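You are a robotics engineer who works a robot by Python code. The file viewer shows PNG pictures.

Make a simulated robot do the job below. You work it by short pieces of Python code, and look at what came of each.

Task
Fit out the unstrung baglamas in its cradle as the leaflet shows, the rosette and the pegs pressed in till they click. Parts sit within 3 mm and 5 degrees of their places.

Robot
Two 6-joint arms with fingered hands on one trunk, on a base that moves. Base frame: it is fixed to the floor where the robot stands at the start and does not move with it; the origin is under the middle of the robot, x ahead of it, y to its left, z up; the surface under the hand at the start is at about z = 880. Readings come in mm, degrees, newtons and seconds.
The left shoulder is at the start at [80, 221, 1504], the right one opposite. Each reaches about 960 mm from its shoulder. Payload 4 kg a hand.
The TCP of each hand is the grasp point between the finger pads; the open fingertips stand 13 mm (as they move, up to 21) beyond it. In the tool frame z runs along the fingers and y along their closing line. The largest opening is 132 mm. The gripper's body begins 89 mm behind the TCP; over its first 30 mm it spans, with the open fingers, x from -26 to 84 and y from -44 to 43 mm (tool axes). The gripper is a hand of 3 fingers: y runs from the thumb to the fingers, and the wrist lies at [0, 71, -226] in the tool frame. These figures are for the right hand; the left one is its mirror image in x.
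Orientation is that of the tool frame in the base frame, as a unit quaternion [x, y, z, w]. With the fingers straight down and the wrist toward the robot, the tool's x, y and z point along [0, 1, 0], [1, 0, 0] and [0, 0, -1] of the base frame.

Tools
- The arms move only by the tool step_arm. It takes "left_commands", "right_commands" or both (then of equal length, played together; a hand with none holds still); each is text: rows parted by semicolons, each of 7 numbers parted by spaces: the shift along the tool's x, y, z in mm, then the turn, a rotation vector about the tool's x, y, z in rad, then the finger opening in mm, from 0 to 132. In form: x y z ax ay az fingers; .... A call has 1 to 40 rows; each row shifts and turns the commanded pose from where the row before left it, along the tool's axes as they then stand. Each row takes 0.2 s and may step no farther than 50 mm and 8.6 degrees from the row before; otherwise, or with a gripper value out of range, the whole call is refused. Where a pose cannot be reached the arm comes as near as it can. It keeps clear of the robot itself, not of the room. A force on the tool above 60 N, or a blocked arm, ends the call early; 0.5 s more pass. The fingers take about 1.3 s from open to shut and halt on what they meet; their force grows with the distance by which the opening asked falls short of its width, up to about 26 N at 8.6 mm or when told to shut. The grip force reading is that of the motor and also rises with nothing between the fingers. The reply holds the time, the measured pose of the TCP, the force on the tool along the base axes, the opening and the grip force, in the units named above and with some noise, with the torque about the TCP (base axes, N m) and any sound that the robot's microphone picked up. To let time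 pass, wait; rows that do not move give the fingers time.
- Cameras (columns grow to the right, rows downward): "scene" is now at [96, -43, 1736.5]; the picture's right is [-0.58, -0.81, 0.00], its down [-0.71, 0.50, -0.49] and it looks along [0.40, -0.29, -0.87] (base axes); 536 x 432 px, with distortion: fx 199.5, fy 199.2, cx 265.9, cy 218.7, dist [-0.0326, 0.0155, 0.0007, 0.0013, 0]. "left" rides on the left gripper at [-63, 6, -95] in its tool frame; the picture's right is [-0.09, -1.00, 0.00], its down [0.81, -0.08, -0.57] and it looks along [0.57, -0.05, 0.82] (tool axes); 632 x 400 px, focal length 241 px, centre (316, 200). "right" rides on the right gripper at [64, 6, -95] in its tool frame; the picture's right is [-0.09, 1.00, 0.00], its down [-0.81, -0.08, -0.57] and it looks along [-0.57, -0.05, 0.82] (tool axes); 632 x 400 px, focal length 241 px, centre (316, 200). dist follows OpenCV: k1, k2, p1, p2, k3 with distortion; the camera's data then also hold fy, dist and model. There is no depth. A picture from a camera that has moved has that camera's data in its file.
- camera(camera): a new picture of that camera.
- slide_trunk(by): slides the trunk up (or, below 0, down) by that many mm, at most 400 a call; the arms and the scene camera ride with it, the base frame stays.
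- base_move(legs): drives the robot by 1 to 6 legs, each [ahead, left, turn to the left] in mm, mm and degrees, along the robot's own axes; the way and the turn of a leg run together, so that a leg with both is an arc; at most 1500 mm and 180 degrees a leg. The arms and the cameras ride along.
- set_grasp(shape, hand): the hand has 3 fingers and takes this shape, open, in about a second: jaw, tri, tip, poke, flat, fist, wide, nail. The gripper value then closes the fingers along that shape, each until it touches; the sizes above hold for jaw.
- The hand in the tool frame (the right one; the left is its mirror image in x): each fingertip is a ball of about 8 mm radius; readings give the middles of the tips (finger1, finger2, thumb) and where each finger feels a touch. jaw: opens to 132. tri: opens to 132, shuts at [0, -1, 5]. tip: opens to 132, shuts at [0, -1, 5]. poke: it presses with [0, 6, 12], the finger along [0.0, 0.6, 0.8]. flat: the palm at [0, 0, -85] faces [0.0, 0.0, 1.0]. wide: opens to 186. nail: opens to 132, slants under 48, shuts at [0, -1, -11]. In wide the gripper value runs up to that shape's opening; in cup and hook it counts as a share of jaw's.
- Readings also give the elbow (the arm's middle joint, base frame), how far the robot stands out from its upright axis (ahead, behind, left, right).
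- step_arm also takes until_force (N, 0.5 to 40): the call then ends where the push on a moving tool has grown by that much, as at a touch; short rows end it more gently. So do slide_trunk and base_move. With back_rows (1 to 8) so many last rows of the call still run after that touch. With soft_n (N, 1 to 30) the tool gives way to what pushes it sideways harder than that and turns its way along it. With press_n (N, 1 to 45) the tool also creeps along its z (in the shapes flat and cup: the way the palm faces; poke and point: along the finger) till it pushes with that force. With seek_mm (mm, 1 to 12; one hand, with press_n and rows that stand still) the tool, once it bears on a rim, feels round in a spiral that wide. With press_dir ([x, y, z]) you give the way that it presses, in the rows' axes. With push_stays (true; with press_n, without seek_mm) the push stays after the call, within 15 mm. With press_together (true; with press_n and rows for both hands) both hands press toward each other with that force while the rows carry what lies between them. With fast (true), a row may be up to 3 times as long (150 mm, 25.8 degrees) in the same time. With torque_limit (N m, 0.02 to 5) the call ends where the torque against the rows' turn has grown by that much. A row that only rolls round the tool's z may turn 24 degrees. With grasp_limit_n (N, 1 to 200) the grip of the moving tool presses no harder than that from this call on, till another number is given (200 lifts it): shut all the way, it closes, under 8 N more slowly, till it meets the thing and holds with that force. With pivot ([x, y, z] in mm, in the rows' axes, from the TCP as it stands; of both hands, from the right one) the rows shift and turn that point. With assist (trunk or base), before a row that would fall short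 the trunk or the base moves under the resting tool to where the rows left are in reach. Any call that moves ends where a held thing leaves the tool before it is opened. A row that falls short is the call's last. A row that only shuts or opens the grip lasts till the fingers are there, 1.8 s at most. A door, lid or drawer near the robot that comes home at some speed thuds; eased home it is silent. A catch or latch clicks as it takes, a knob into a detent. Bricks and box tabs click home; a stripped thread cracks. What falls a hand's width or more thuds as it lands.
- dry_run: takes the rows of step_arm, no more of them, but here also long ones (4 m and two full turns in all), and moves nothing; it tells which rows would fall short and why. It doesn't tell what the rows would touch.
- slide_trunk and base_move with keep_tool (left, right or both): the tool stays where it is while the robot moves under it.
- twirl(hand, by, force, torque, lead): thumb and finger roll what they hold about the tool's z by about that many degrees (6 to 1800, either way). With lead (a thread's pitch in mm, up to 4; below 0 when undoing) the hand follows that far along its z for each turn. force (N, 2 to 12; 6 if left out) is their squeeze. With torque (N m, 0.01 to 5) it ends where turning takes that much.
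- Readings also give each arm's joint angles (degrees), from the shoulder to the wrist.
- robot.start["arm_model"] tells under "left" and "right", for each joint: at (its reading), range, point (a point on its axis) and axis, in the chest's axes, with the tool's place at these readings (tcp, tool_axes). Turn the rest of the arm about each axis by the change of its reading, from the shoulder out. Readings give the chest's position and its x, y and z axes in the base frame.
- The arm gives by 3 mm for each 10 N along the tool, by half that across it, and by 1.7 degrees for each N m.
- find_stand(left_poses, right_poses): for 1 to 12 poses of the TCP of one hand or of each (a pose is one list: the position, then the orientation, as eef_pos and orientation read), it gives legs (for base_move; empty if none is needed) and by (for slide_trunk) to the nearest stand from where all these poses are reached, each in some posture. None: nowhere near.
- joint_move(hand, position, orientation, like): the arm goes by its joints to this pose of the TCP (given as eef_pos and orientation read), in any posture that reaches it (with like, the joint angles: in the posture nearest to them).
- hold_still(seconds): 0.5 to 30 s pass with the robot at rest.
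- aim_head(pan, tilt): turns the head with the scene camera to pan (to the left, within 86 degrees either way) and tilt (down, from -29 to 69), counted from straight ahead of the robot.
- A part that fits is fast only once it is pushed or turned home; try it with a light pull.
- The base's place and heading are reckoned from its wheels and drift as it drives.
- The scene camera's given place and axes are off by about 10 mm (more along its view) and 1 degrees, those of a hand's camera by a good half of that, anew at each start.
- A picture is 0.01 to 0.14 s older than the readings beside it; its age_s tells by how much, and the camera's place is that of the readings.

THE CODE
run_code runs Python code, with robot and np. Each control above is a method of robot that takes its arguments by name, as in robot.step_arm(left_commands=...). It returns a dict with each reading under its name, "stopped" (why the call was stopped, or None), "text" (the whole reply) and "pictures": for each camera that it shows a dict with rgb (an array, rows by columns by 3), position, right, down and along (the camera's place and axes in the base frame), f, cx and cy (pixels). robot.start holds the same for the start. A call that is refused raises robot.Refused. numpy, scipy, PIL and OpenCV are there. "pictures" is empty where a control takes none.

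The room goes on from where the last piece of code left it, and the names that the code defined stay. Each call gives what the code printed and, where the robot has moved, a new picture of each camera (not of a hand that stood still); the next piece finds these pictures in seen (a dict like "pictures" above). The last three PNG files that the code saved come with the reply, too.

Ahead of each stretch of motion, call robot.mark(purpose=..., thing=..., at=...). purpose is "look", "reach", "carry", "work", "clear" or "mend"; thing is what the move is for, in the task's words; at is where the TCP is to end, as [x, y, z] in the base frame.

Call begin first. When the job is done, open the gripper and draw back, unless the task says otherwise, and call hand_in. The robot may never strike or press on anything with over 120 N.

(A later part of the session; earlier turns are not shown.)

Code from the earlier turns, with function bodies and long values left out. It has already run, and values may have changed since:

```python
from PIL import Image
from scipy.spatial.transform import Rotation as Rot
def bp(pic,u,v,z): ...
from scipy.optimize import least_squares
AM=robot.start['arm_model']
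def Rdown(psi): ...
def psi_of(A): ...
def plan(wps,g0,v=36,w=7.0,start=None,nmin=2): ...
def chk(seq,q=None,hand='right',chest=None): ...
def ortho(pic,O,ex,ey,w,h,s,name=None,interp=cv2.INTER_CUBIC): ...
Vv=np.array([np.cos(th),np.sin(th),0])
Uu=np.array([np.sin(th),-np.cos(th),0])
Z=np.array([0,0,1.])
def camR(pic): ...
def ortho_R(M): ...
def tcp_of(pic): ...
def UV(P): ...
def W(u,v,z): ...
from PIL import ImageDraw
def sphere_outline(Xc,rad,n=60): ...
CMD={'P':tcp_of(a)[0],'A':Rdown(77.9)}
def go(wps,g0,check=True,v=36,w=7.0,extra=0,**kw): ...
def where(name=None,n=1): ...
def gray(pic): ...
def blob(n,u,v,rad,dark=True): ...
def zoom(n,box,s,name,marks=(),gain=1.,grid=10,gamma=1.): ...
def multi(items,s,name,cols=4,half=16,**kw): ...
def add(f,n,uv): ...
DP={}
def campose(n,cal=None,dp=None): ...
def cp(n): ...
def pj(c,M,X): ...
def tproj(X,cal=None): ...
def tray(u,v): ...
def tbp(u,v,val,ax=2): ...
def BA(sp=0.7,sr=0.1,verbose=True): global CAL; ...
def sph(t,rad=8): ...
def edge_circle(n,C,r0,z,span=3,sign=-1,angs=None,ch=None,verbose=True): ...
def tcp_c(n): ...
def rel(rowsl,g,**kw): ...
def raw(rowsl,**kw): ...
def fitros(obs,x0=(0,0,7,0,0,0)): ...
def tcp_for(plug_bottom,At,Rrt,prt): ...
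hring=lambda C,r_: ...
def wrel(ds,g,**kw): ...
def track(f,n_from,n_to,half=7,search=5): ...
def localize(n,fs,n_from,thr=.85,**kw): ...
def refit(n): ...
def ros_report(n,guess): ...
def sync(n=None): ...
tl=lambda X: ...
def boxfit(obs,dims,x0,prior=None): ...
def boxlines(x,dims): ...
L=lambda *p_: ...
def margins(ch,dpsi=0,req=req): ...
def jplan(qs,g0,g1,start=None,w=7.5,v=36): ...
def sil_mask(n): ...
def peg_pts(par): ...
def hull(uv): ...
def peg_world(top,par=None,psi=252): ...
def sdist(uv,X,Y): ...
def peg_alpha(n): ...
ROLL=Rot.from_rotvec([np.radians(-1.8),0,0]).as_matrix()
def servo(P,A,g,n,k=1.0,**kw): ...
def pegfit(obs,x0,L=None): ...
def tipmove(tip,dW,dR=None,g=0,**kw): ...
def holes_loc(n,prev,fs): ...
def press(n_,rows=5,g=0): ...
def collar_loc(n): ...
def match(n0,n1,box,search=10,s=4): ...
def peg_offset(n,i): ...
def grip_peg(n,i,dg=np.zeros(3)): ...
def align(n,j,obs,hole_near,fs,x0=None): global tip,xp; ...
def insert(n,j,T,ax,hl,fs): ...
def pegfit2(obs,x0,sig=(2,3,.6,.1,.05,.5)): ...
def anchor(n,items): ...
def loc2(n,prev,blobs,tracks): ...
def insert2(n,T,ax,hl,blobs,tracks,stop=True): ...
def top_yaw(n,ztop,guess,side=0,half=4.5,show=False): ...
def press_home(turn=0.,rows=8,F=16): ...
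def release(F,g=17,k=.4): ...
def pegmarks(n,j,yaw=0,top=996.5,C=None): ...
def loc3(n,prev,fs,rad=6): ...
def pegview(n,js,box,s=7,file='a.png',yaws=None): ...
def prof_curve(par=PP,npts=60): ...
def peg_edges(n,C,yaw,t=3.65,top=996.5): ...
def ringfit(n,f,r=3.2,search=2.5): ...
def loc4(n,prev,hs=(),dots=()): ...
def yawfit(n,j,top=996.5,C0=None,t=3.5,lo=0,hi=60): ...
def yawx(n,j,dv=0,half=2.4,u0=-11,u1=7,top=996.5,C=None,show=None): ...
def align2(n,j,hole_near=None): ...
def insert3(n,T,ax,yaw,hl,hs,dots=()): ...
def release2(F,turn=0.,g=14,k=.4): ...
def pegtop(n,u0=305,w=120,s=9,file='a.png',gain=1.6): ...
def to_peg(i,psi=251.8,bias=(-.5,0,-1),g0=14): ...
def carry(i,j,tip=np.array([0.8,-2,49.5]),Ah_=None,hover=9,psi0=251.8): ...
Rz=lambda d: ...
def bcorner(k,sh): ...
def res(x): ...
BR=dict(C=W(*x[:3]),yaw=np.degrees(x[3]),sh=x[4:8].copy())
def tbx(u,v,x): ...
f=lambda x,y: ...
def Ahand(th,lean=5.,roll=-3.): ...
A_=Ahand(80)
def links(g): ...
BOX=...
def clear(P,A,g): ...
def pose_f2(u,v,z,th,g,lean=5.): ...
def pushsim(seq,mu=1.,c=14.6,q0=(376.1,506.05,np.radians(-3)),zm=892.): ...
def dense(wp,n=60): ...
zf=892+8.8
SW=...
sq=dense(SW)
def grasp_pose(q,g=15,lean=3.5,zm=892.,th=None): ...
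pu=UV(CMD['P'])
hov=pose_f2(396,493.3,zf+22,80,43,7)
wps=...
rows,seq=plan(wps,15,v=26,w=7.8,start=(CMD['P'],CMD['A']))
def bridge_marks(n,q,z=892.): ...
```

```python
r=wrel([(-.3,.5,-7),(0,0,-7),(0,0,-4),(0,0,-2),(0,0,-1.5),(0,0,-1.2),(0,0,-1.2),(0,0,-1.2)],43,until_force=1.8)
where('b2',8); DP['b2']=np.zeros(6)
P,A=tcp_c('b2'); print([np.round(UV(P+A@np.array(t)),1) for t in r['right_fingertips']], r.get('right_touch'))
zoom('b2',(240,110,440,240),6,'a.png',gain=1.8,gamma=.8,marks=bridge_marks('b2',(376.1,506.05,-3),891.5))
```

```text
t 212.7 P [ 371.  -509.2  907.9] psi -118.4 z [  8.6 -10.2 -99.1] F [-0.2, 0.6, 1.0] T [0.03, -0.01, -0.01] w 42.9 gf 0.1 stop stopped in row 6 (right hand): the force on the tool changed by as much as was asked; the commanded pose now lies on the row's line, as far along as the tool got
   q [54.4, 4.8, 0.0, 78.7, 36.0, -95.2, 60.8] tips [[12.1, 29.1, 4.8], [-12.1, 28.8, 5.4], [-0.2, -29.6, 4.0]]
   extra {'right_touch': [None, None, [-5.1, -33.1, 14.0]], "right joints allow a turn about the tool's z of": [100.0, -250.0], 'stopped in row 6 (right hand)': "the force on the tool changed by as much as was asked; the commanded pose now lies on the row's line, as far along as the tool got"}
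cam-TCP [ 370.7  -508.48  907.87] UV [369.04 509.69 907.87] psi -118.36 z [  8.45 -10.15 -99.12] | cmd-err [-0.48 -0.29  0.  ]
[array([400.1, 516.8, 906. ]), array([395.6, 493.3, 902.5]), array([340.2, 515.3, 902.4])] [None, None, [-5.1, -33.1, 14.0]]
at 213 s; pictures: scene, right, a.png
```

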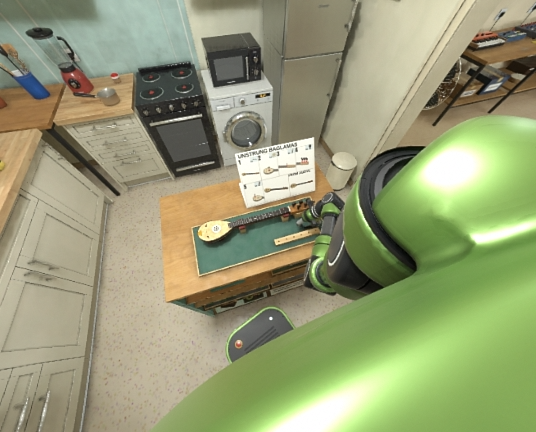

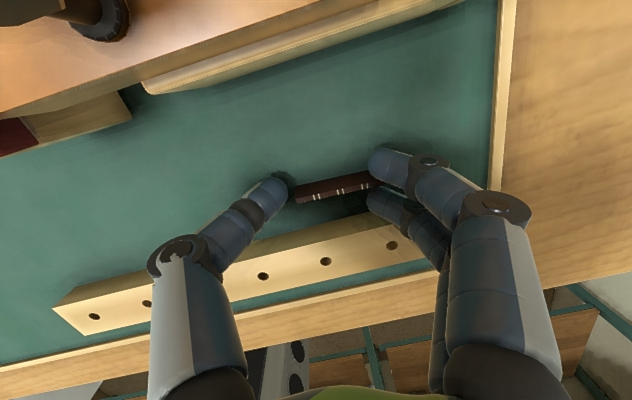

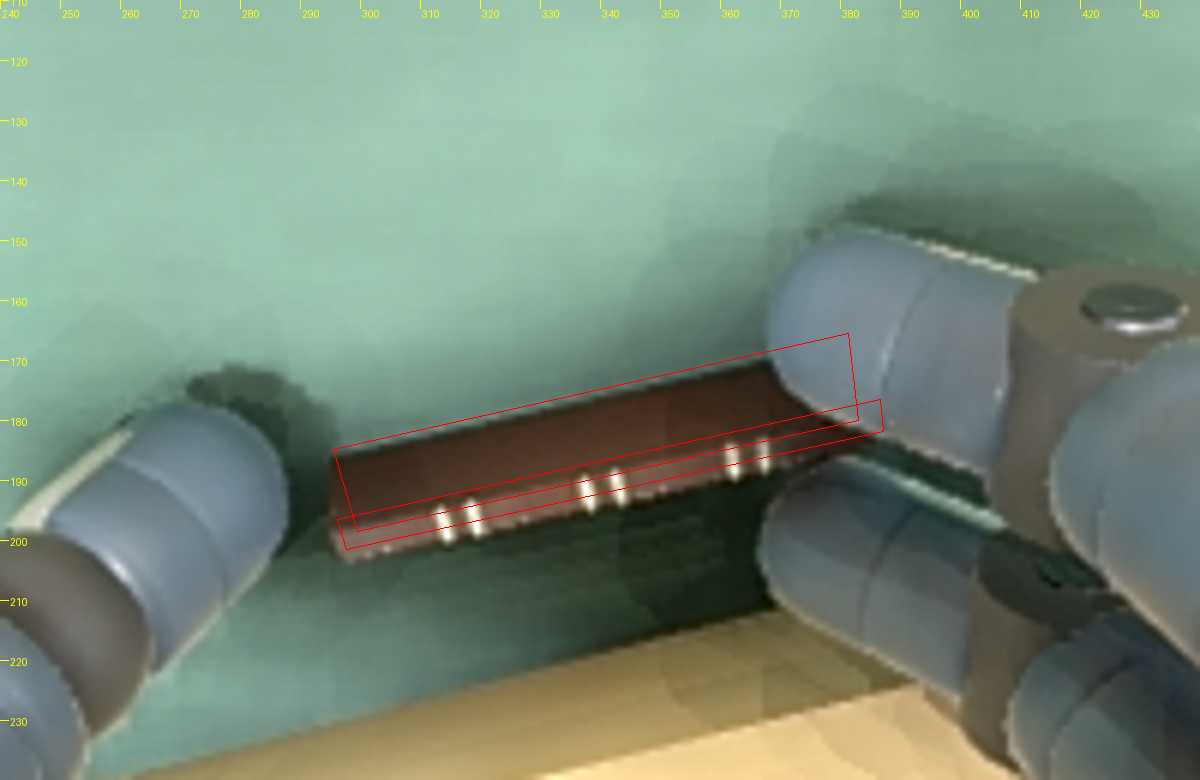

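```python
def pose_f2(u,v,z,th,g,lean=5.,roll=-3.):
    A=Ahand(th,lean,roll); return (W(u,v,z)-A@np.array([-12,g/2+7.7,5.]),A,g)
f2=UV(CMD['P']+CMD['A']@np.array([-12,43/2+7.7,5.])); print(f2)
du,dv,z0=f2[0]-396,f2[1]-493.3,f2[2]
SW=[(396,494,z0+.2,80,43,7,-.5),(396,500,z0,82,40,7,0),(395,507,z0,84,37,7,0),(393,514,z0,85,34,7,.5),(390,520.5,z0,86,31,7,.5),(386,526,z0,86,28,7,1),(381,529.5,z0,85,25,7,1)]
wps=[pose_f2(w_[0]+du,w_[1]+dv,*w_[2:]) for w_ in SW]
for w_ in wps: print(clear(*w_), np.round(UV(w_[0]+w_[1]@[0,-w_[2]/2-8.5,3.6]),1))
robot.mark(purpose='work',thing='bridge',at=list(wps[-1][0]))
rows=[]; Pc,Ac=CMD['P'].copy(),CMD['A'].copy()
for P_,A_,g_ in wps:
    rows.append(tuple(Ac.T@(P_-Pc))+tuple(Rot.from_matrix(Ac.T@A_).as_rotvec())+(g_,)); Pc,Ac=P_,A_
r=raw(rows+[(0,0,0,0,0,0,25)],until_force=6)
where('b3',8); DP['b3']=np.zeros(6)
P,A=tcp_c('b3'); print([np.round(UV(P+A@np.array(t)),1) for t in r['right_fingertips']], r.get('right_touch'))
zoom('b3',(230,110,430,270),6,'a.png',gain=1.8,gamma=.8)
```

```text
[395.7  493.8  902.98]
{'rack': 3.1, 'support': 45.0, 'head': 43.3, 'pegs': 11.1, 'post': 44.3, 'neck': 56.4, 'rim': 48.0} [339.4 516.3 905.5]
{'rack': 9.0, 'support': 39.1, 'head': 42.9, 'pegs': 10.4, 'post': 42.0, 'neck': 54.1, 'rim': 47.8} [341.7 519.9 905.8]
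{'rack': 16.0, 'support': 32.0, 'head': 40.1, 'pegs': 9.8, 'post': 38.3, 'neck': 50.3, 'rim': 48.8} [343.  524.7 905.8]
{'rack': 22.5, 'support': 25.0, 'head': 32.8, 'pegs': 9.4, 'post': 33.2, 'neck': 45.2, 'rim': 50.2} [343.7 530.6 906.3]
{'rack': 28.7, 'support': 18.4, 'head': 26.0, 'pegs': 8.4, 'post': 28.1, 'neck': 40.1, 'rim': 52.7} [343.5 536.  906.2]
{'rack': 33.9, 'support': 12.9, 'head': 20.5, 'pegs': 8.2, 'post': 22.6, 'neck': 34.5, 'rim': 55.7} [342.5 541.3 906.6]
{'rack': 36.9, 'support': 9.5, 'head': 17.6, 'pegs': 7.9, 'post': 17.4, 'neck': 29.4, 'rim': 59.4} [340.7 545.3 906.6]
t 214.9 P [ 404.  -515.3  911.2] psi -113.2 z [ 12.   -3.1 -99.2] F [0.2, 0.2, 0.5] T [0.0, 0.01, 0.0] w 24.3 gf 0.1 stop None
   q [52.9, 10.9, 0.0, 70.7, 38.7, -97.6, 57.4] tips [[12.0, 19.4, 4.7], [-11.7, 19.4, 5.4], [-0.4, -21.2, 4.1]]
   extra {"right joints allow a turn about the tool's z of": [100.0, -240.0]}
cam-TCP [ 403.85 -512.5   910.37] UV [362.62 542.46 910.37] psi -113.08 z [ 12.33  -2.92 -99.19] | cmd-err [-0.82 -0.73  0.61]
[array([383. , 553.2, 906.8]), array([380.8, 529.9, 903.1]), array([341.4, 544.5, 906.7])] None
at 215 s; pictures: scene, right, a.png
```

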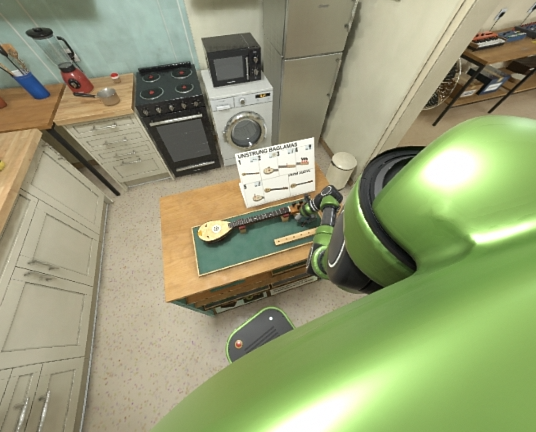

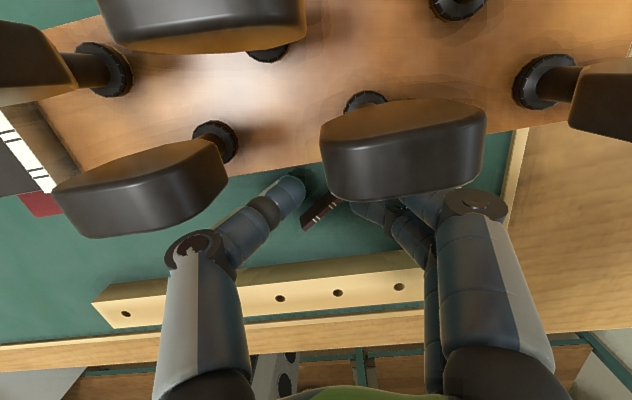

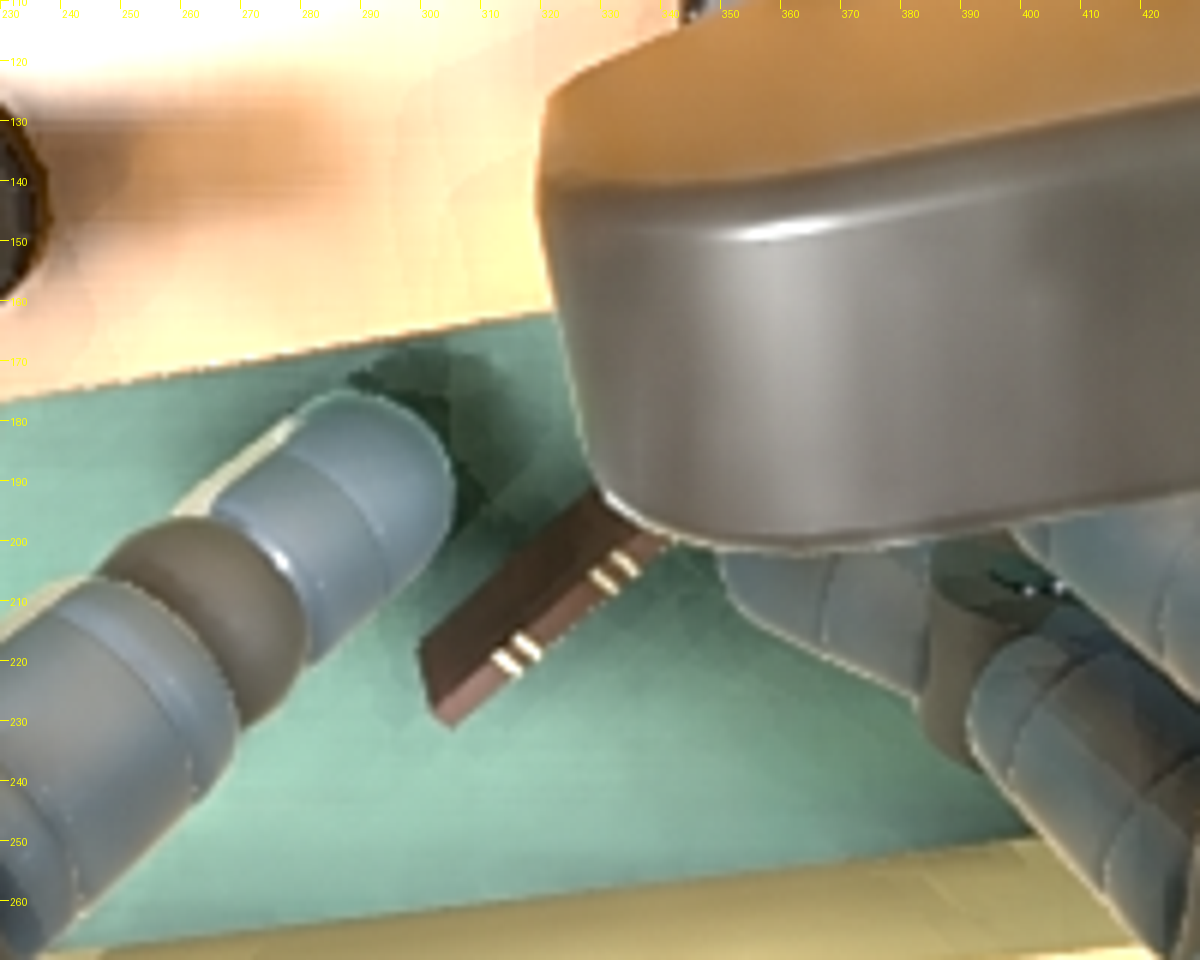

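```python
def notch(i): return np.array([i*13.15,0,BR['sh'][3]])
def bfit(n,obs,q0,z=892.,freez=False):
    def res(x):
        a=np.radians(x[2]); e1=np.cos(a)*Uu+np.sin(a)*Vv; e2=np.cross(Z,e1); C=W(x[0],x[1],x[3]); o=[]
        for k,uv in obs.items():
            p=notch(k) if not isinstance(k,str) else bcorner(k,BR['sh'])
            o+=list((pj(*campose(n),C+p[0]*e1+p[1]*e2+p[2]*Z)[0]-uv)/.4)
        return np.r_[o,(x[3]-z)/(1.5 if freez else .01)]
    s=least_squares(res,np.r_[q0,z]); print('bridge',s.x,'res',np.round(s.fun[:-1]*.4,1)); return s.x
bfit('b2',{-1:(316.2,196.6),0:(340.5,191.6),1:(364.6,186.2),'bFL':(295,186.3),'tNL':(297.3,203.4)},(376,506,-3),freez=True)
q=bfit('b3',{-1:(315.8,219.3),0:(332.3,205.5),'bFL':(299.5,217.8),'tFL':(301.5,228.5),'tNL':(305,231.3)},(365,528,38))
print(clear(*grasp_pose(q[:3],zm=893.)))
for c in(20,23,25.5,28,32): print(c,pushsim(sq,1,c))
```

```text
bridge [375.42 505.34  -3.41 892.32] res [ 1.1 -0.2  0.1 -0.2 -0.4  0.2 -0.3  0.3 -0.5 -0.1]
bridge [362.99 529.56  35.31 892.  ] res [ 0.8 -0.6  0.1 -0.2 -0.5 -0.  -0.4  0.3 -0.1  0.6]
{'rack': 10.1, 'support': -9.6, 'head': -5.6, 'pegs': 2.4, 'post': 17.3, 'neck': 22.0, 'rim': 66.1}
20 (array([364.92, 525.81,  52.36]), {0})
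23 (array([363.63, 527.51,  43.58]), {0})
25.5 (array([362.83, 528.86,  37.55]), {0})
28 (array([362.24, 530.11,  32.48]), {0})
32 (array([361.6 , 531.86,  25.98]), {0})
at 215 s; pictures: none, as the robot has not moved
```

```python
def gp(u,v,th,g,z=907.,lean=3,roll=-2.5): return (W(u,v,z),Ahand(th,lean,roll),g)
q0=(q[0],q[1],np.radians(q[2]))
for th in(55,60,66):
  for (u,v,g) in((363,527,28),(362,524,26),(364,523,28),(361,522,24),(366,526,32)):
    seq=[gp(u,v,th,x) for x in np.linspace(g,5.6,240)]
    P,A,_=seq[0]; a=g/2+7.7; e1=np.array([np.cos(q0[2]),np.sin(q0[2])]); e2=np.array([-e1[1],e1[0]])
    tp=[UV(P+A@np.array(t))[:2]-q[:2] for t in([-12,a,5.],[12,a,5.],[0,-a-1,3.4])]
    qq,h=pushsim(seq,1.,26.5,q0); c_=clear(*seq[0]); rel=A.T@(W(qq[0],qq[1],902)-P)
    print(th,(u,v,g),[(round(t@e1),round(t@e2,1)) for t in tp],'->',np.round(qq,1),'x %.1f'%rel[0],{k:c_[k] for k in('rack','support','pegs')})
```

```text
55 (363, 527, 28) [(-5, np.float64(-26.7)), (17, np.float64(-18.6)), (-9, np.float64(19.2))] -> [363.  529.2  41.6] x 1.6 {'rack': 9.8, 'support': 5.0, 'pegs': 1.4}
55 (362, 524, 26) [(-8, np.float64(-27.6)), (15, np.float64(-19.5)), (-11, np.float64(16.4))] -> [364.6 528.5  41.8] x 4.9 {'rack': 7.7, 'support': 8.3, 'pegs': 1.4}
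55 (364, 523, 28) [(-7, np.float64(-30.5)), (16, np.float64(-22.4)), (-10, np.float64(15.3))] -> [366.4 527.3  41.7] x 4.7 {'rack': 6.7, 'support': 8.6, 'pegs': 1.6}
55 (361, 522, 24) [(-10, np.float64(-27.7)), (12, np.float64(-19.6)), (-13, np.float64(14.4))] -> [365.4 528.2  41.8] x 7.3 {'rack': 6.5, 'support': 10.6, 'pegs': 2.1}
55 (366, 526, 32) [(-3, np.float64(-31.1)), (20, np.float64(-23.0)), (-8, np.float64(18.5))] -> [365.4 527.6  41.5] x 0.7 {'rack': 8.7, 'support': 4.9, 'pegs': 1.4}
60 (363, 527, 28) [(-3, np.float64(-26.9)), (19, np.float64(-16.8)), (-11, np.float64(18.4))] -> [362.7 529.1  46.6] x 1.4 {'rack': 11.4, 'support': 9.5, 'pegs': 1.4}
60 (362, 524, 26) [(-6, np.float64(-27.9)), (16, np.float64(-17.8)), (-13, np.float64(15.7))] -> [364.3 528.8  46.8] x 5.0 {'rack': 9.2, 'support': 12.7, 'pegs': 1.4}
60 (364, 523, 28) [(-4, np.float64(-30.8)), (17, np.float64(-20.7)), (-12, np.float64(14.6))] -> [366.3 527.8  46.7] x 5.1 {'rack': 8.3, 'support': 13.0, 'pegs': 1.4}
60 (361, 522, 24) [(-8, np.float64(-28.0)), (13, np.float64(-18.0)), (-14, np.float64(13.7))] -> [365.1 528.8  46.8] x 7.6 {'rack': 7.8, 'support': 15.0, 'pegs': 1.6}
60 (366, 526, 32) [(0, np.float64(-31.3)), (21, np.float64(-21.2)), (-10, np.float64(17.7))] -> [365.4 527.7  46.5] x 0.9 {'rack': 10.2, 'support': 9.4, 'pegs': 1.4}
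66 (363, 527, 28) [(0, np.float64(-26.9)), (20, np.float64(-14.6)), (-13, np.float64(17.4))] -> [362.3 528.8  52.6] x 1.1 {'rack': 13.6, 'support': 15.0, 'pegs': 1.4}
66 (362, 524, 26) [(-3, np.float64(-27.9)), (17, np.float64(-15.7)), (-15, np.float64(14.6))] -> [363.8 529.1  52.8] x 5.2 {'rack': 11.2, 'support': 18.1, 'pegs': 1.4}
66 (364, 523, 28) [(-2, np.float64(-30.8)), (19, np.float64(-18.5)), (-14, np.float64(13.5))] -> [366.1 528.5  52.7] x 5.6 {'rack': 10.3, 'support': 18.4, 'pegs': 1.4}
66 (361, 522, 24) [(-6, np.float64(-28.1)), (15, np.float64(-15.9)), (-16, np.float64(12.7))] -> [364.6 529.5  52.8] x 8.0 {'rack': 9.7, 'support': 20.4, 'pegs': 1.4}
66 (366, 526, 32) [(3, np.float64(-31.2)), (23, np.float64(-18.9)), (-12, np.float64(16.5))] -> [365.3 527.8  52.5] x 1.1 {'rack': 12.5, 'support': 14.8, 'pegs': 1.4}
at 215 s; pictures: none, as the robot has not moved
```

```python
P0=CMD['P'].copy(); pu=UV(P0)
G1=gp(363.3,526.5,57,27,z=912.)
wps=[(W(pu[0]+.5,pu[1]-1.5,pu[2]+7),Ahand(82,6,0),26),(W(pu[0]+1,pu[1]-9,918.5),Ahand(70,4.5,-1.5),27),gp(363.3,527,59,27,z=917.),G1]
rows,seq=plan(wps,25,v=8,w=7.5,start=(CMD['P'],CMD['A']))
e1=np.array([np.cos(q0[2]),np.sin(q0[2])]); e2=np.array([-e1[1],e1[0]])
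for P,A,g in seq:
    a=g/2+7.7; tp=[UV(P+A@np.array(t)) for t in([-12,a,5.],[12,a,5.],[0,-a-1,3.6])]; c_=clear(P,A,g)
    print([(round((t[:2]-q[:2])@e1),round((t[:2]-q[:2])@e2),round(t[2]-892.2)) for t in tp],min(c_,key=c_.get),min(c_.values()),c_['support'])
robot.mark(purpose='reach',thing='bridge',at=list(G1[0]-[0,0,5]))
r=go(wps,25,v=8,w=7.5)
where('b4',4); DP['b4']=np.zeros(6)
r=wrel([(0,0,-2),(0,0,-1.5),(0,0,-1),(0,0,-1),(0,0,-1),(0,0,-.8)],27,until_force=1.6)
where('b5',8); DP['b5']=np.zeros(6)
P,A=tcp_c('b5'); print([np.round(UV(P+A@np.array(t)),1) for t in r['right_fingertips']], r.get('right_touch'))
zoom('b5',(230,110,430,270),6,'a.png',gain=1.8,gamma=.8,marks=bridge_marks('b5',q[:3],892.2))
```

```text
[(14, -11, 15), (30, 7, 17), (-9, 26, 18)] support 10.4 10.4
[(13, -13, 19), (30, 4, 21), (-9, 25, 21)] support 13.2 13.2
[(8, -17, 20), (27, -2, 22), (-10, 24, 22)] post 12.8 16.3
[(3, -22, 21), (23, -9, 23), (-10, 21, 22)] post 11.9 14.0
[(-2, -26, 20), (19, -16, 22), (-10, 18, 21)] support 11.1 11.1
[(-4, -27, 18), (18, -18, 19), (-10, 18, 18)] support 8.4 8.4
[(-4, -27, 15), (18, -18, 16), (-9, 18, 15)] pegs 6.4 7.3
min [ 51.37   4.92   0.    71.34  37.78 -96.97  59.37] max [ 52.13  10.76   0.    79.7   38.38 -83.37  84.25] end [ 51.37   4.92   0.    79.32  37.82 -83.37  84.25]
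t 216.7 P [ 387.9 -509.9  914.3] psi -141.1 z [  0.3  -6.3 -99.8] F [0.3, -1.5, -0.5] T [-0.01, 0.01, 0.01] w 27.2 gf 0.1 stop None
   q [52.1, 4.8, 0.0, 79.8, 38.4, -84.2, 83.9] tips [[11.9, 21.0, 4.8], [-11.7, 19.4, 5.4], [0.0, -23.1, 4.2]]
   extra {"right joints allow a turn about the tool's z of": [70.0, -70.0]}
cam-TCP [ 387.92 -508.42  912.39] UV [363.66 526.04 912.39] psi -141.16 z [  0.51  -6.03 -99.82] | cmd-err [-0.55 -0.2   0.39]
t 218.7 P [ 387.6 -507.7  906.4] psi -141.0 z [  0.7  -6.3 -99.8] F [0.1, -0.1, 0.7] T [0.03, 0.03, 0.02] w 27.3 gf 0.0 stop stopped in row 6 (right hand): the force on the tool changed by as much as was asked; the commanded pose now lies on the row's line, as far along as the tool got
   q [52.1, 4.8, 0.0, 78.6, 38.5, -83.2, 83.1] tips [[11.9, 21.0, 4.8], [-11.7, 19.4, 5.4], [0.0, -23.1, 4.2]]
   extra {'right_touch': [None, None, [-5.3, -25.6, 14.5]], "right joints allow a turn about the tool's z of": [70.0, -80.0], 'stopped in row 6 (right hand)': "the force on the tool changed by as much as was asked; the commanded pose now lies on the row's line, as far along as the tool got"}
cam-TCP [ 387.69 -508.05  905.45] UV [363.38 525.72 905.45] psi -141.09 z [  0.66  -6.23 -99.8 ] | cmd-err [-0.77  0.16  0.  ]
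[array([387.7, 524.3, 902. ]), array([373.6, 505.5, 900.1]), array([344.3, 538.4, 900.5])] [None, None, [-5.3, -25.6, 14.5]]
at 219 s; pictures: scene, right, a.png
```

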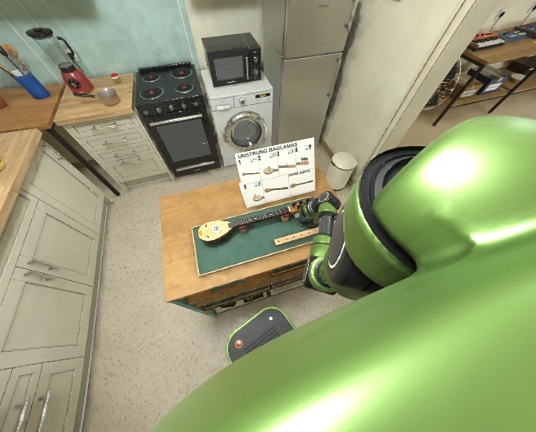

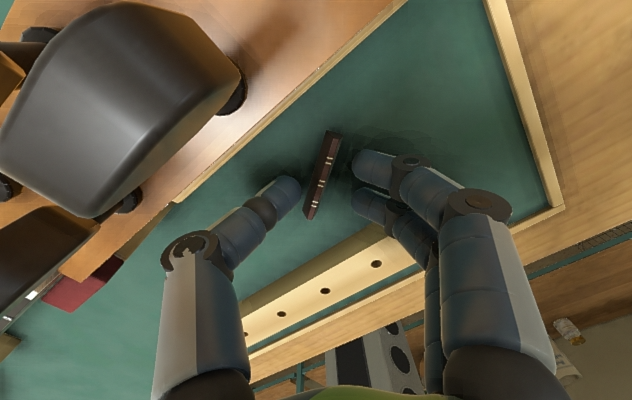

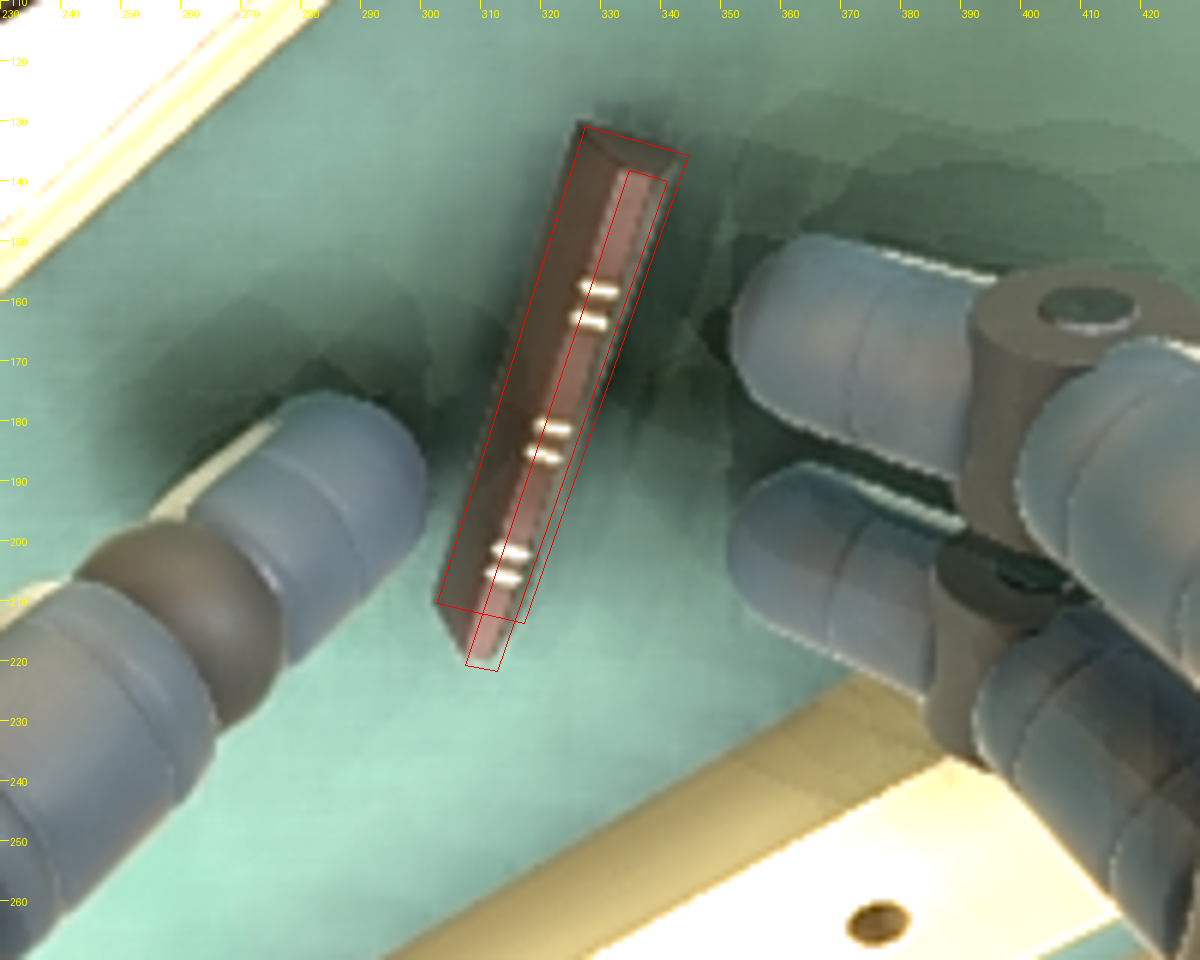

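```python
r=raw([(0,0,0,0,0,0,21),(0,0,0,0,0,0,15),(0,0,0,0,0,0,10),(0,0,0,0,0,0,5),(0,0,0,0,0,0,0),(0,0,0,0,0,0,0),(0,0,0,0,0,0,0)],grasp_limit_n=5)
where('b6',8); DP['b6']=np.zeros(6)
P,A=tcp_c('b6'); print([np.round(UV(P+A@np.array(t)),1) for t in r['right_fingertips']], r.get('right_touch'))
zoom('b6',(270,115,390,235),8,'a.png',gain=1.8,gamma=.8)
```

```text
t 222.3 P [ 386.2 -510.4  907.8] psi -141.0 z [  0.7  -6.5 -99.8] F [-0.6, 1.3, 0.0] T [0.01, -0.01, 0.03] w 5.8 gf 5.0 stop None
   q [52.2, 4.9, 0.0, 78.5, 38.5, -83.3, 83.1] tips [[11.7, 8.8, 4.8], [-11.4, 8.3, 3.8], [-0.5, -9.6, 3.1]]
   extra {'left_mean force': [0.04, -0.13, -0.04], 'right_mean force': [-0.08, -0.11, 0.05], 'right_touch': [[11.9, 2.8, 5.8], [-11.4, 0.9, 6.0], [-0.8, -2.3, 6.7]], "right joints allow a turn about the tool's z of": [70.0, -80.0]}
cam-TCP [ 388.2  -509.18  906.21] UV [364.3  526.55 906.21] psi -140.93 z [  0.61  -6.35 -99.8 ] | cmd-err [-0.26 -0.96  0.76]
[array([378.3, 531.7, 902.4]), array([365.3, 512.6, 902.1]), array([356.2, 531.4, 902.7])] [[11.9, 2.8, 5.8], [-11.4, 0.9, 6.0], [-0.8, -2.3, 6.7]]
at 222 s; pictures: scene, right, a.png
```

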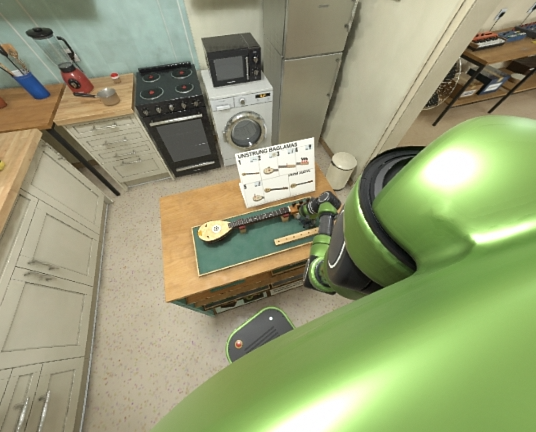

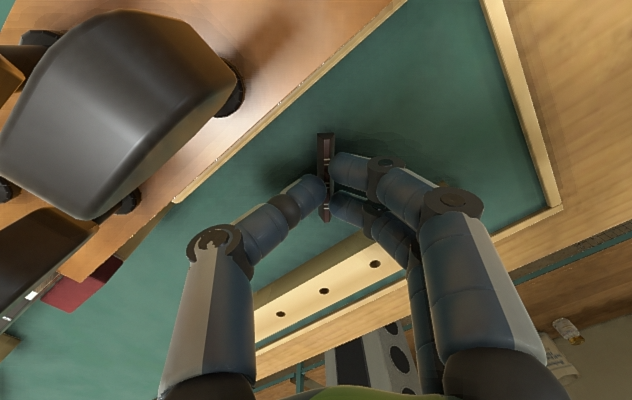

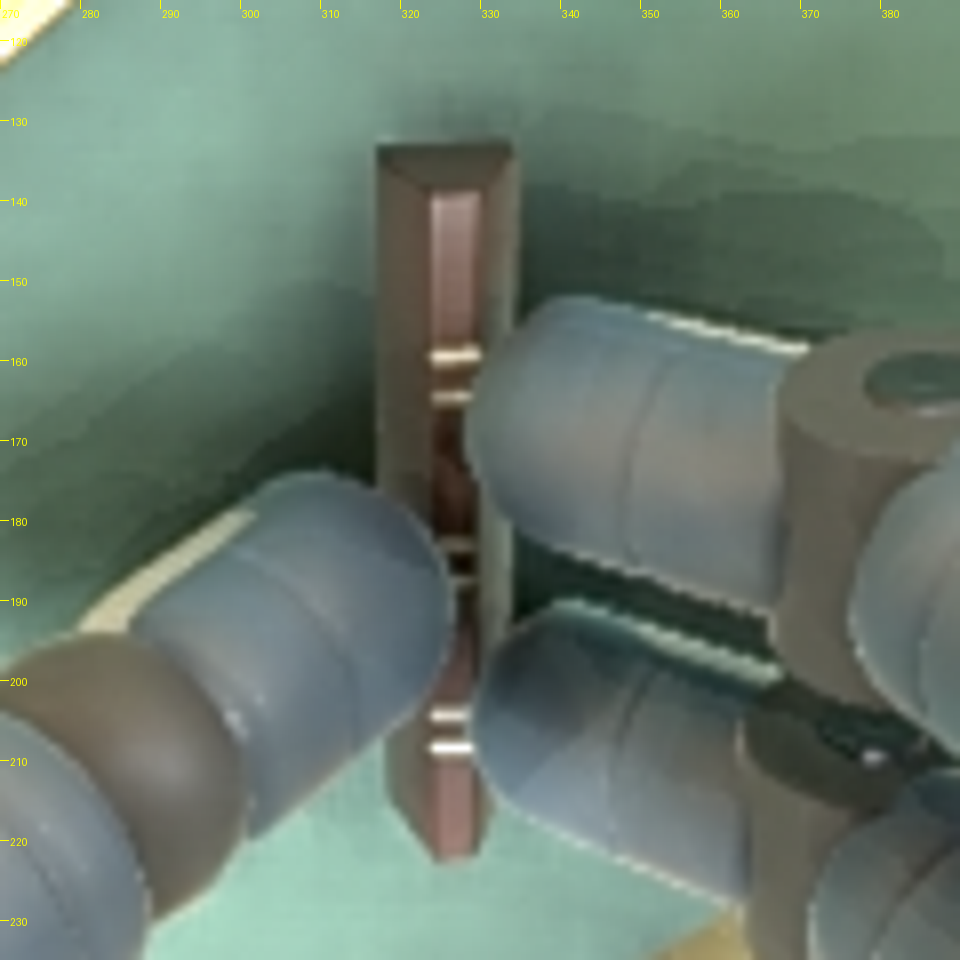

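```python
def tfit(obs,x0):
    def res(x):
        Rm=Rot.from_rotvec(x[3:]).as_matrix()@np.diag([1,-1,-1.]); o=[]
        for k,uv in obs.items():
            p=notch(k) if not isinstance(k,str) else bcorner(k,BR['sh'])
            o+=list((tproj(x[:3]+Rm@p)[0]-uv)/.3)
        return np.r_[o,(x-x0)/[3,3,.7,.2,.05,.2]]
    s=least_squares(res,np.array(x0,float)); print('base centre',s.x[:3],'rot',np.degrees(s.x[3:]),'res',np.round(s.fun[:-6]*.3,1)); return s.x
ob6={'bFR':(317.0,132.9),'bNR':(334.1,132.5),'tFR':(323.9,139.1),'tNR':(330.1,138.8),'tFL':(324.4,222.6),'tNL':(329.8,222.2),'bFL':(318.2,213),1:(326.7,162.0),0:(326.6,185.4),-1:(326.6,206.4)}
xb=tfit(ob6,[1,0,14.3,0.04,-.05,0])
P,A=tcp_c('b6'); Rm=A@Rot.from_rotvec(xb[3:]).as_matrix()@np.diag([1,-1,-1.]); print(UV(P+A@xb[:3]),UV(Rm[:,2]*100))
robot.mark(purpose='carry',thing='bridge',at=list(W(-127.8,598,976.5)))
r=wrel([(0,0,3),(0,-.5,6),(0,0,0)],0)
where('b7',8); DP['b7']=np.zeros(6)
a=zoom('b6',(295,120,365,235),8,None,gain=1.8,gamma=.8); b=zoom('b7',(295,120,365,235),8,None,gain=1.8,gamma=.8)
im=Image.new('RGB',(a.width*2,a.height)); im.paste(a,(0,0)); im.paste(b,(a.width,0)); im.save('a.png')
```

```text
base centre [ 1.54 -0.86 13.81] rot [ 2.44 -1.93  4.37] res [-0.5  0.2  0.5 -0.  -0.4 -0.1  0.1  0.  -0.3 -0.  -0.3  0.1  0.1  0.4  0.2  0.4  0.3 -0.2  0.2 -0.9]
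[365.22 528.66 892.48] [-0.43 -2.24 99.97]
t 223.1 P [ 386.4 -509.7  916.9] psi -141.0 z [  0.7  -6.5 -99.8] F [0.3, -0.5, 0.1] T [-0.03, -0.01, 0.0] w 5.2 gf 4.9 stop None
   q [52.3, 4.5, 0.0, 80.5, 38.3, -84.5, 83.8] tips [[11.7, 8.8, 4.8], [-11.4, 8.3, 3.8], [-0.5, -9.6, 3.1]]
   extra {'right_touch': [[11.7, 2.9, 6.1], [-11.2, 1.1, 6.3], [-1.1, -1.8, 6.7]], "right joints allow a turn about the tool's z of": [70.0, -70.0]}
cam-TCP [ 386.35 -508.78  915.35] UV [364.49 524.66 915.35] psi -140.90 z [  0.69  -6.43 -99.79] | cmd-err [-1.64 -0.71  0.9 ]
at 223 s; pictures: scene, right, a.png
```

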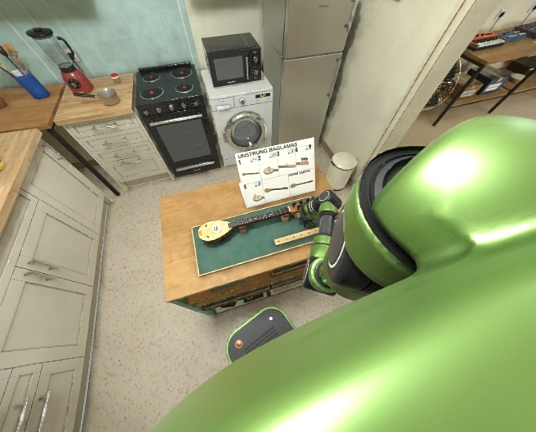

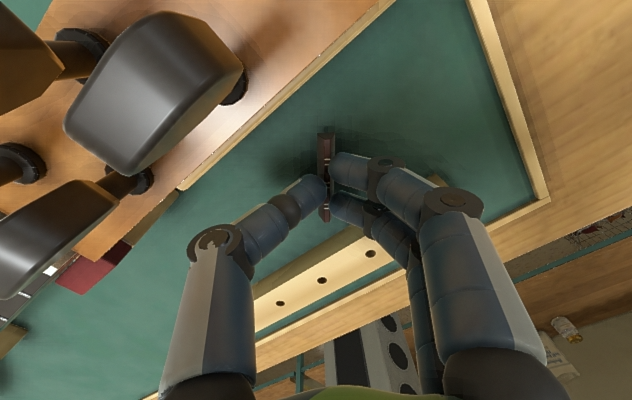

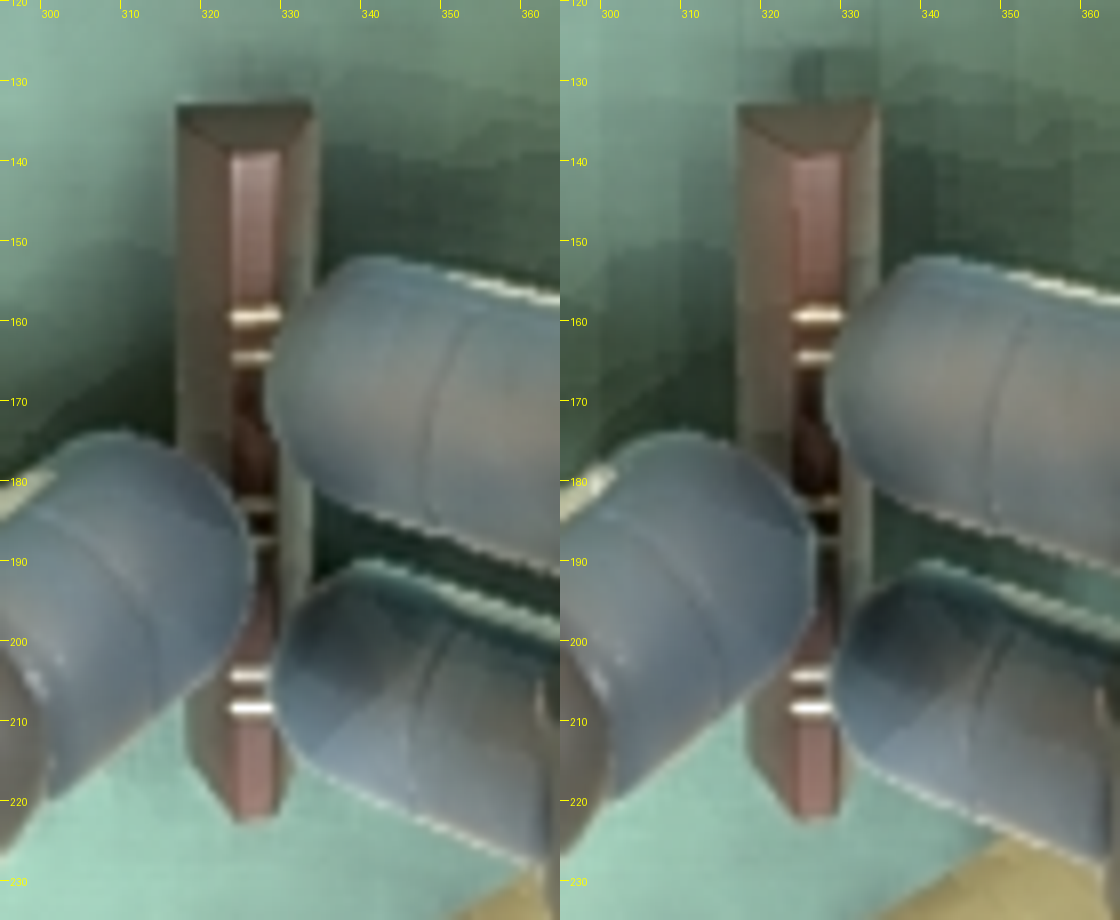

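```python
Rb=Rot.from_rotvec(xb[3:]).as_matrix()@np.diag([1,-1,-1.])
def bridge_world(P,A):
    Rm=A@Rb; return UV(P+A@xb[:3]),np.degrees(np.arctan2(Rm[:,0]@Vv,Rm[:,0]@Uu)),UV(Rm[:,2]*100)
print(bridge_world(CMD['P'],CMD['A']))
ang=bridge_world(CMD['P'],CMD['A'])[1]
Ap=Rz(89.7-ang)@CMD['A']; TB=W(-127.8,598,962.3); Pp=TB-Ap@xb[:3]
print(psi_of(Ap),UV(Pp))
mid=lambda f:Rz(f*(89.7-ang))@CMD['A']
wps=[(W(361,520,942),mid(.05),0),(W(320,516,978),mid(.2),0),(W(120,540,1002),mid(.6),0),(W(-80,588,1002),mid(.95),0),(Pp+[0,0,10],Ap,0)]
rows,seq=plan(wps,0,v=34,w=5,start=(CMD['P'],CMD['A']))
o=chk(seq); print(np.round(o[:,5]),AM['right']['range'])
for s_ in seq[:9]: c_=clear(*s_); print(np.round(UV(s_[0])),min(c_,key=c_.get),min(c_.values()))
d=robot.dry_run(right_commands=rows); print(d['text'])
```

```text
(array([364.31, 528.04, 900.72]), np.float64(52.720885835920015), array([-1.08, -1.71, 99.98]))
-104.02088583592001 [-127.38  595.76  976.03]
min [-11.36  -3.14   0.    70.67  33.6  -94.76  85.11] max [ 51.7   20.56   0.   102.87  37.74 -73.73 110.46] end [-11.36  20.56   0.    70.67  33.72 -73.73 109.64]
[-86. -91. -94. -95. -94. -94. -92. -91. -89. -88. -86. -85. -83. -82. -80. -78. -75. -74.] [[-107.0, 107.0], [-66.0, 124.0], [0.0, 0.0], [2.0, 147.0], [-164.0, 164.0], [-115.0, 115.0], [-172.0, 172.0]]
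[363. 522. 928.] head 18.3
[356. 519. 952.] pegs 29.0
[328. 516. 975.] post 39.0
[299. 516. 983.] post 40.7
[268. 518. 990.] post 39.8
[235. 521. 995.] post 46.7
[200. 526. 998.] neck 45.9
[ 165.  532. 1001.] neck 42.2
[ 131.  538. 1002.] neck 38.0
every row is in reach
right fingertips at the last pose, as now bent (base frame): [[616.0, -77.0, 989.0], [593.0, -71.0, 987.0], [609.0, -57.0, 988.0]]
at 223 s; pictures: scene
```

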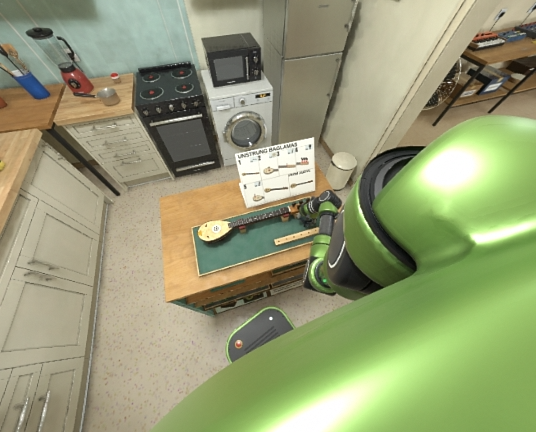

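```python
robot.mark(purpose='carry',thing='bridge',at=list(Pp))
r=go(wps,0,v=34,w=5,extra=2)
where('b8',8); DP['b8']=np.zeros(6)
zoom('b8',(250,90,410,260),7,'a.png',gain=1.25,gamma=.85)
```

```text
min [-11.36  -3.14   0.    70.67  33.6  -94.76  85.11] max [ 51.7   20.56   0.   102.87  37.74 -73.73 110.46] end [-11.36  20.56   0.    70.67  33.72 -73.73 109.64]
t 227.2 P [606.7 -64.3 992.6] psi -104.4 z [  3.6  -5.3 -99.8] F [-0.4, -0.5, 0.3] T [-0.02, 0.02, 0.04] w 4.4 gf 5.3 stop None
   q [-11.1, 19.6, 0.0, 73.3, 33.6, -75.0, 110.7] tips [[11.9, 9.0, 5.2], [-11.4, 8.3, 3.8], [-0.5, -9.6, 3.1]]
   extra {'left_mean force': [0.36, 0.34, -0.13], 'right_mean force': [-0.07, 0.4, -0.13], 'right_touch': [[11.7, 2.3, 6.6], [-10.8, 1.0, 6.3], [-0.9, -2.0, 6.4]], "right joints allow a turn about the tool's z of": [50.0, -290.0]}
cam-TCP [605.32 -64.14 991.03] UV [-126.06  595.52  991.03] psi -104.43 z [  3.69  -5.38 -99.79] | cmd-err [-0.64 -1.18  5.  ]
at 227 s; pictures: scene, right, a.png
```

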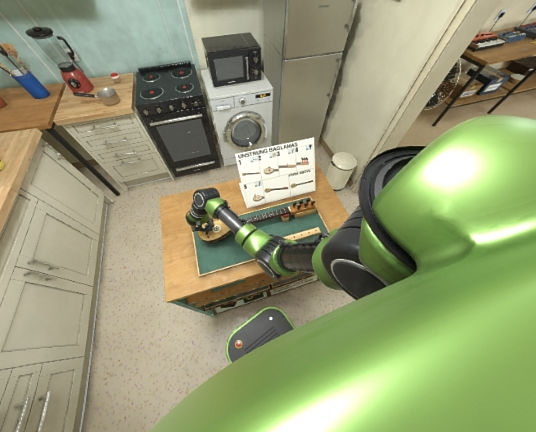

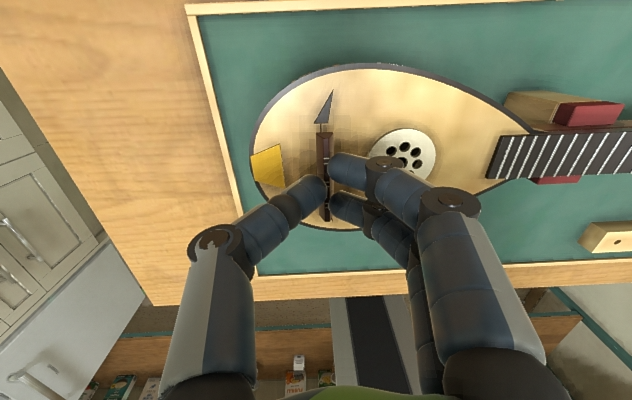

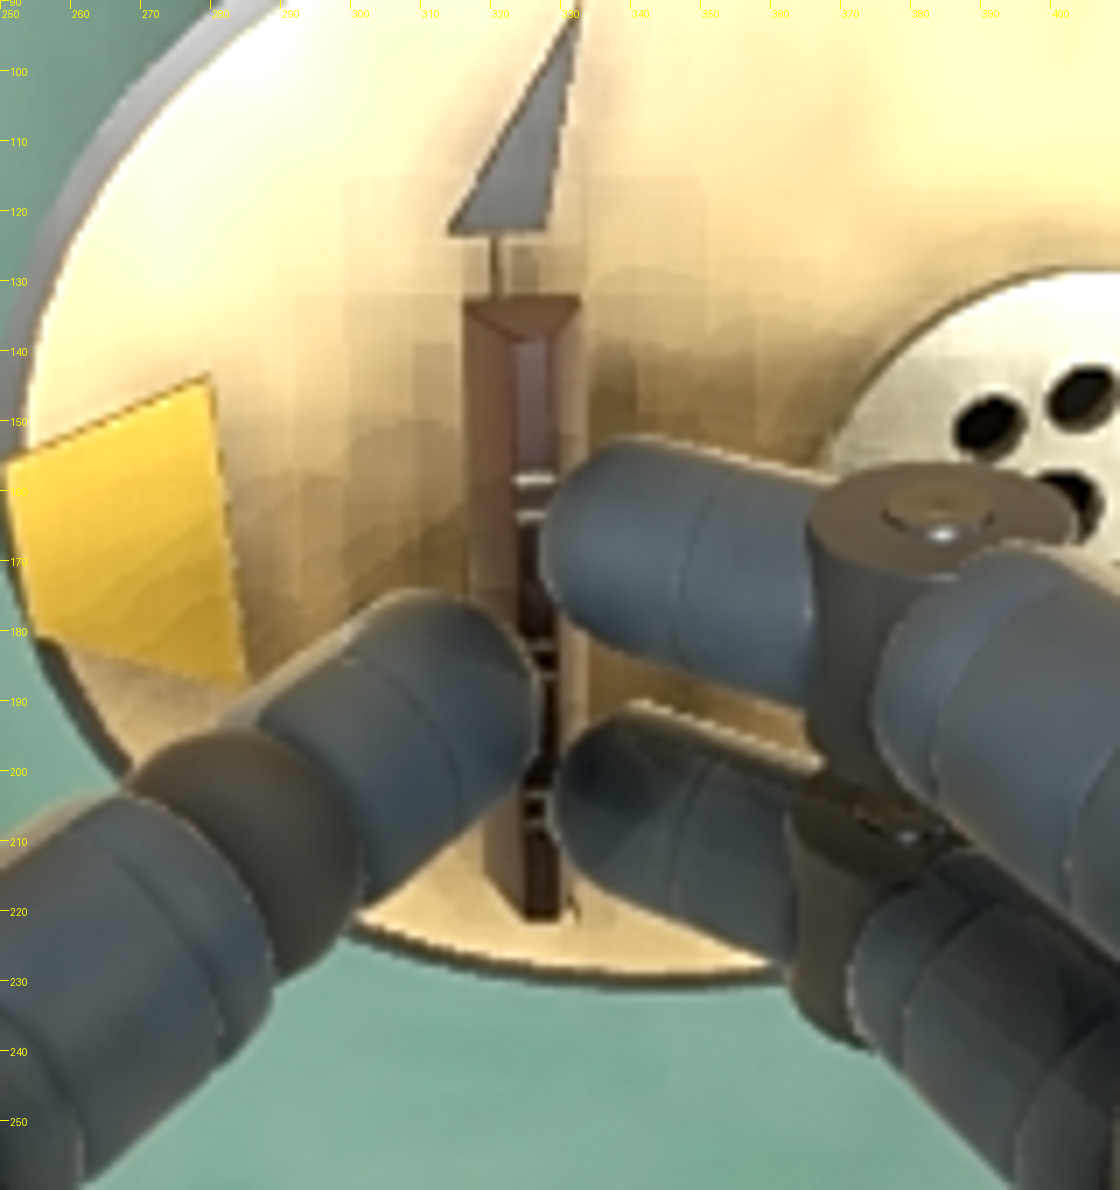

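```python
c=cp('b8')
for nm,uv in dict(mL=(313.6,123.6),mR=(328.0,123.2),l0=(320.6,123.8),l1=(320.9,132),ftip=(333.2,89.5),ntip=(332.6,221.7),tpF=(280.0,143.5),tpN=(285,187.8),fbF=(499.5,135.5),fbN=(486,177.3)).items(): print(nm,UV(bp(c,*uv,964.6 if nm[:2]=='fb' else 962.6)))
a=zoom('b8',(305,80,345,170),12,None,gain=1.25,gamma=.85,grid=5); b=zoom('b8',(305,145,345,235),12,None,gain=1.6,gamma=.8,grid=5)
im=Image.new('RGB',(a.width*2,a.height)); im.paste(a,(0,0)); im.paste(b,(a.width,0)); im.save('a.png')
im=ortho(c,W(-175,665,962.6),Uu,-Vv,170,135,7); im=Image.fromarray(im); d=ImageDraw.Draw(im)
for u in range(-170,-5,10): d.line([((u+175)*7,0),((u+175)*7,10)],fill='red'); d.text(((u+175)*7+2,10),str(u),fill='red')
for v in range(540,665,10): d.line([(0,(665-v)*7),(10,(665-v)*7)],fill='red'); d.text((12,(665-v)*7-4),str(v),fill='red')
im.save('b.png')
```

```text
mL [-131.83  623.93  962.6 ]
mR [-123.77  623.79  962.6 ]
l0 [-127.92  623.64  962.6 ]
l1 [-127.88  619.03  962.6 ]
ftip [-120.87  640.98  962.6 ]
ntip [-121.23  554.55  962.6 ]
tpF [-151.84  613.43  962.6 ]
tpN [-152.05  583.92  962.6 ]
fbF [-24.41 612.76 964.6 ]
fbN [-23.07 585.63 964.6 ]
at 227 s; pictures: a.png, b.png
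```

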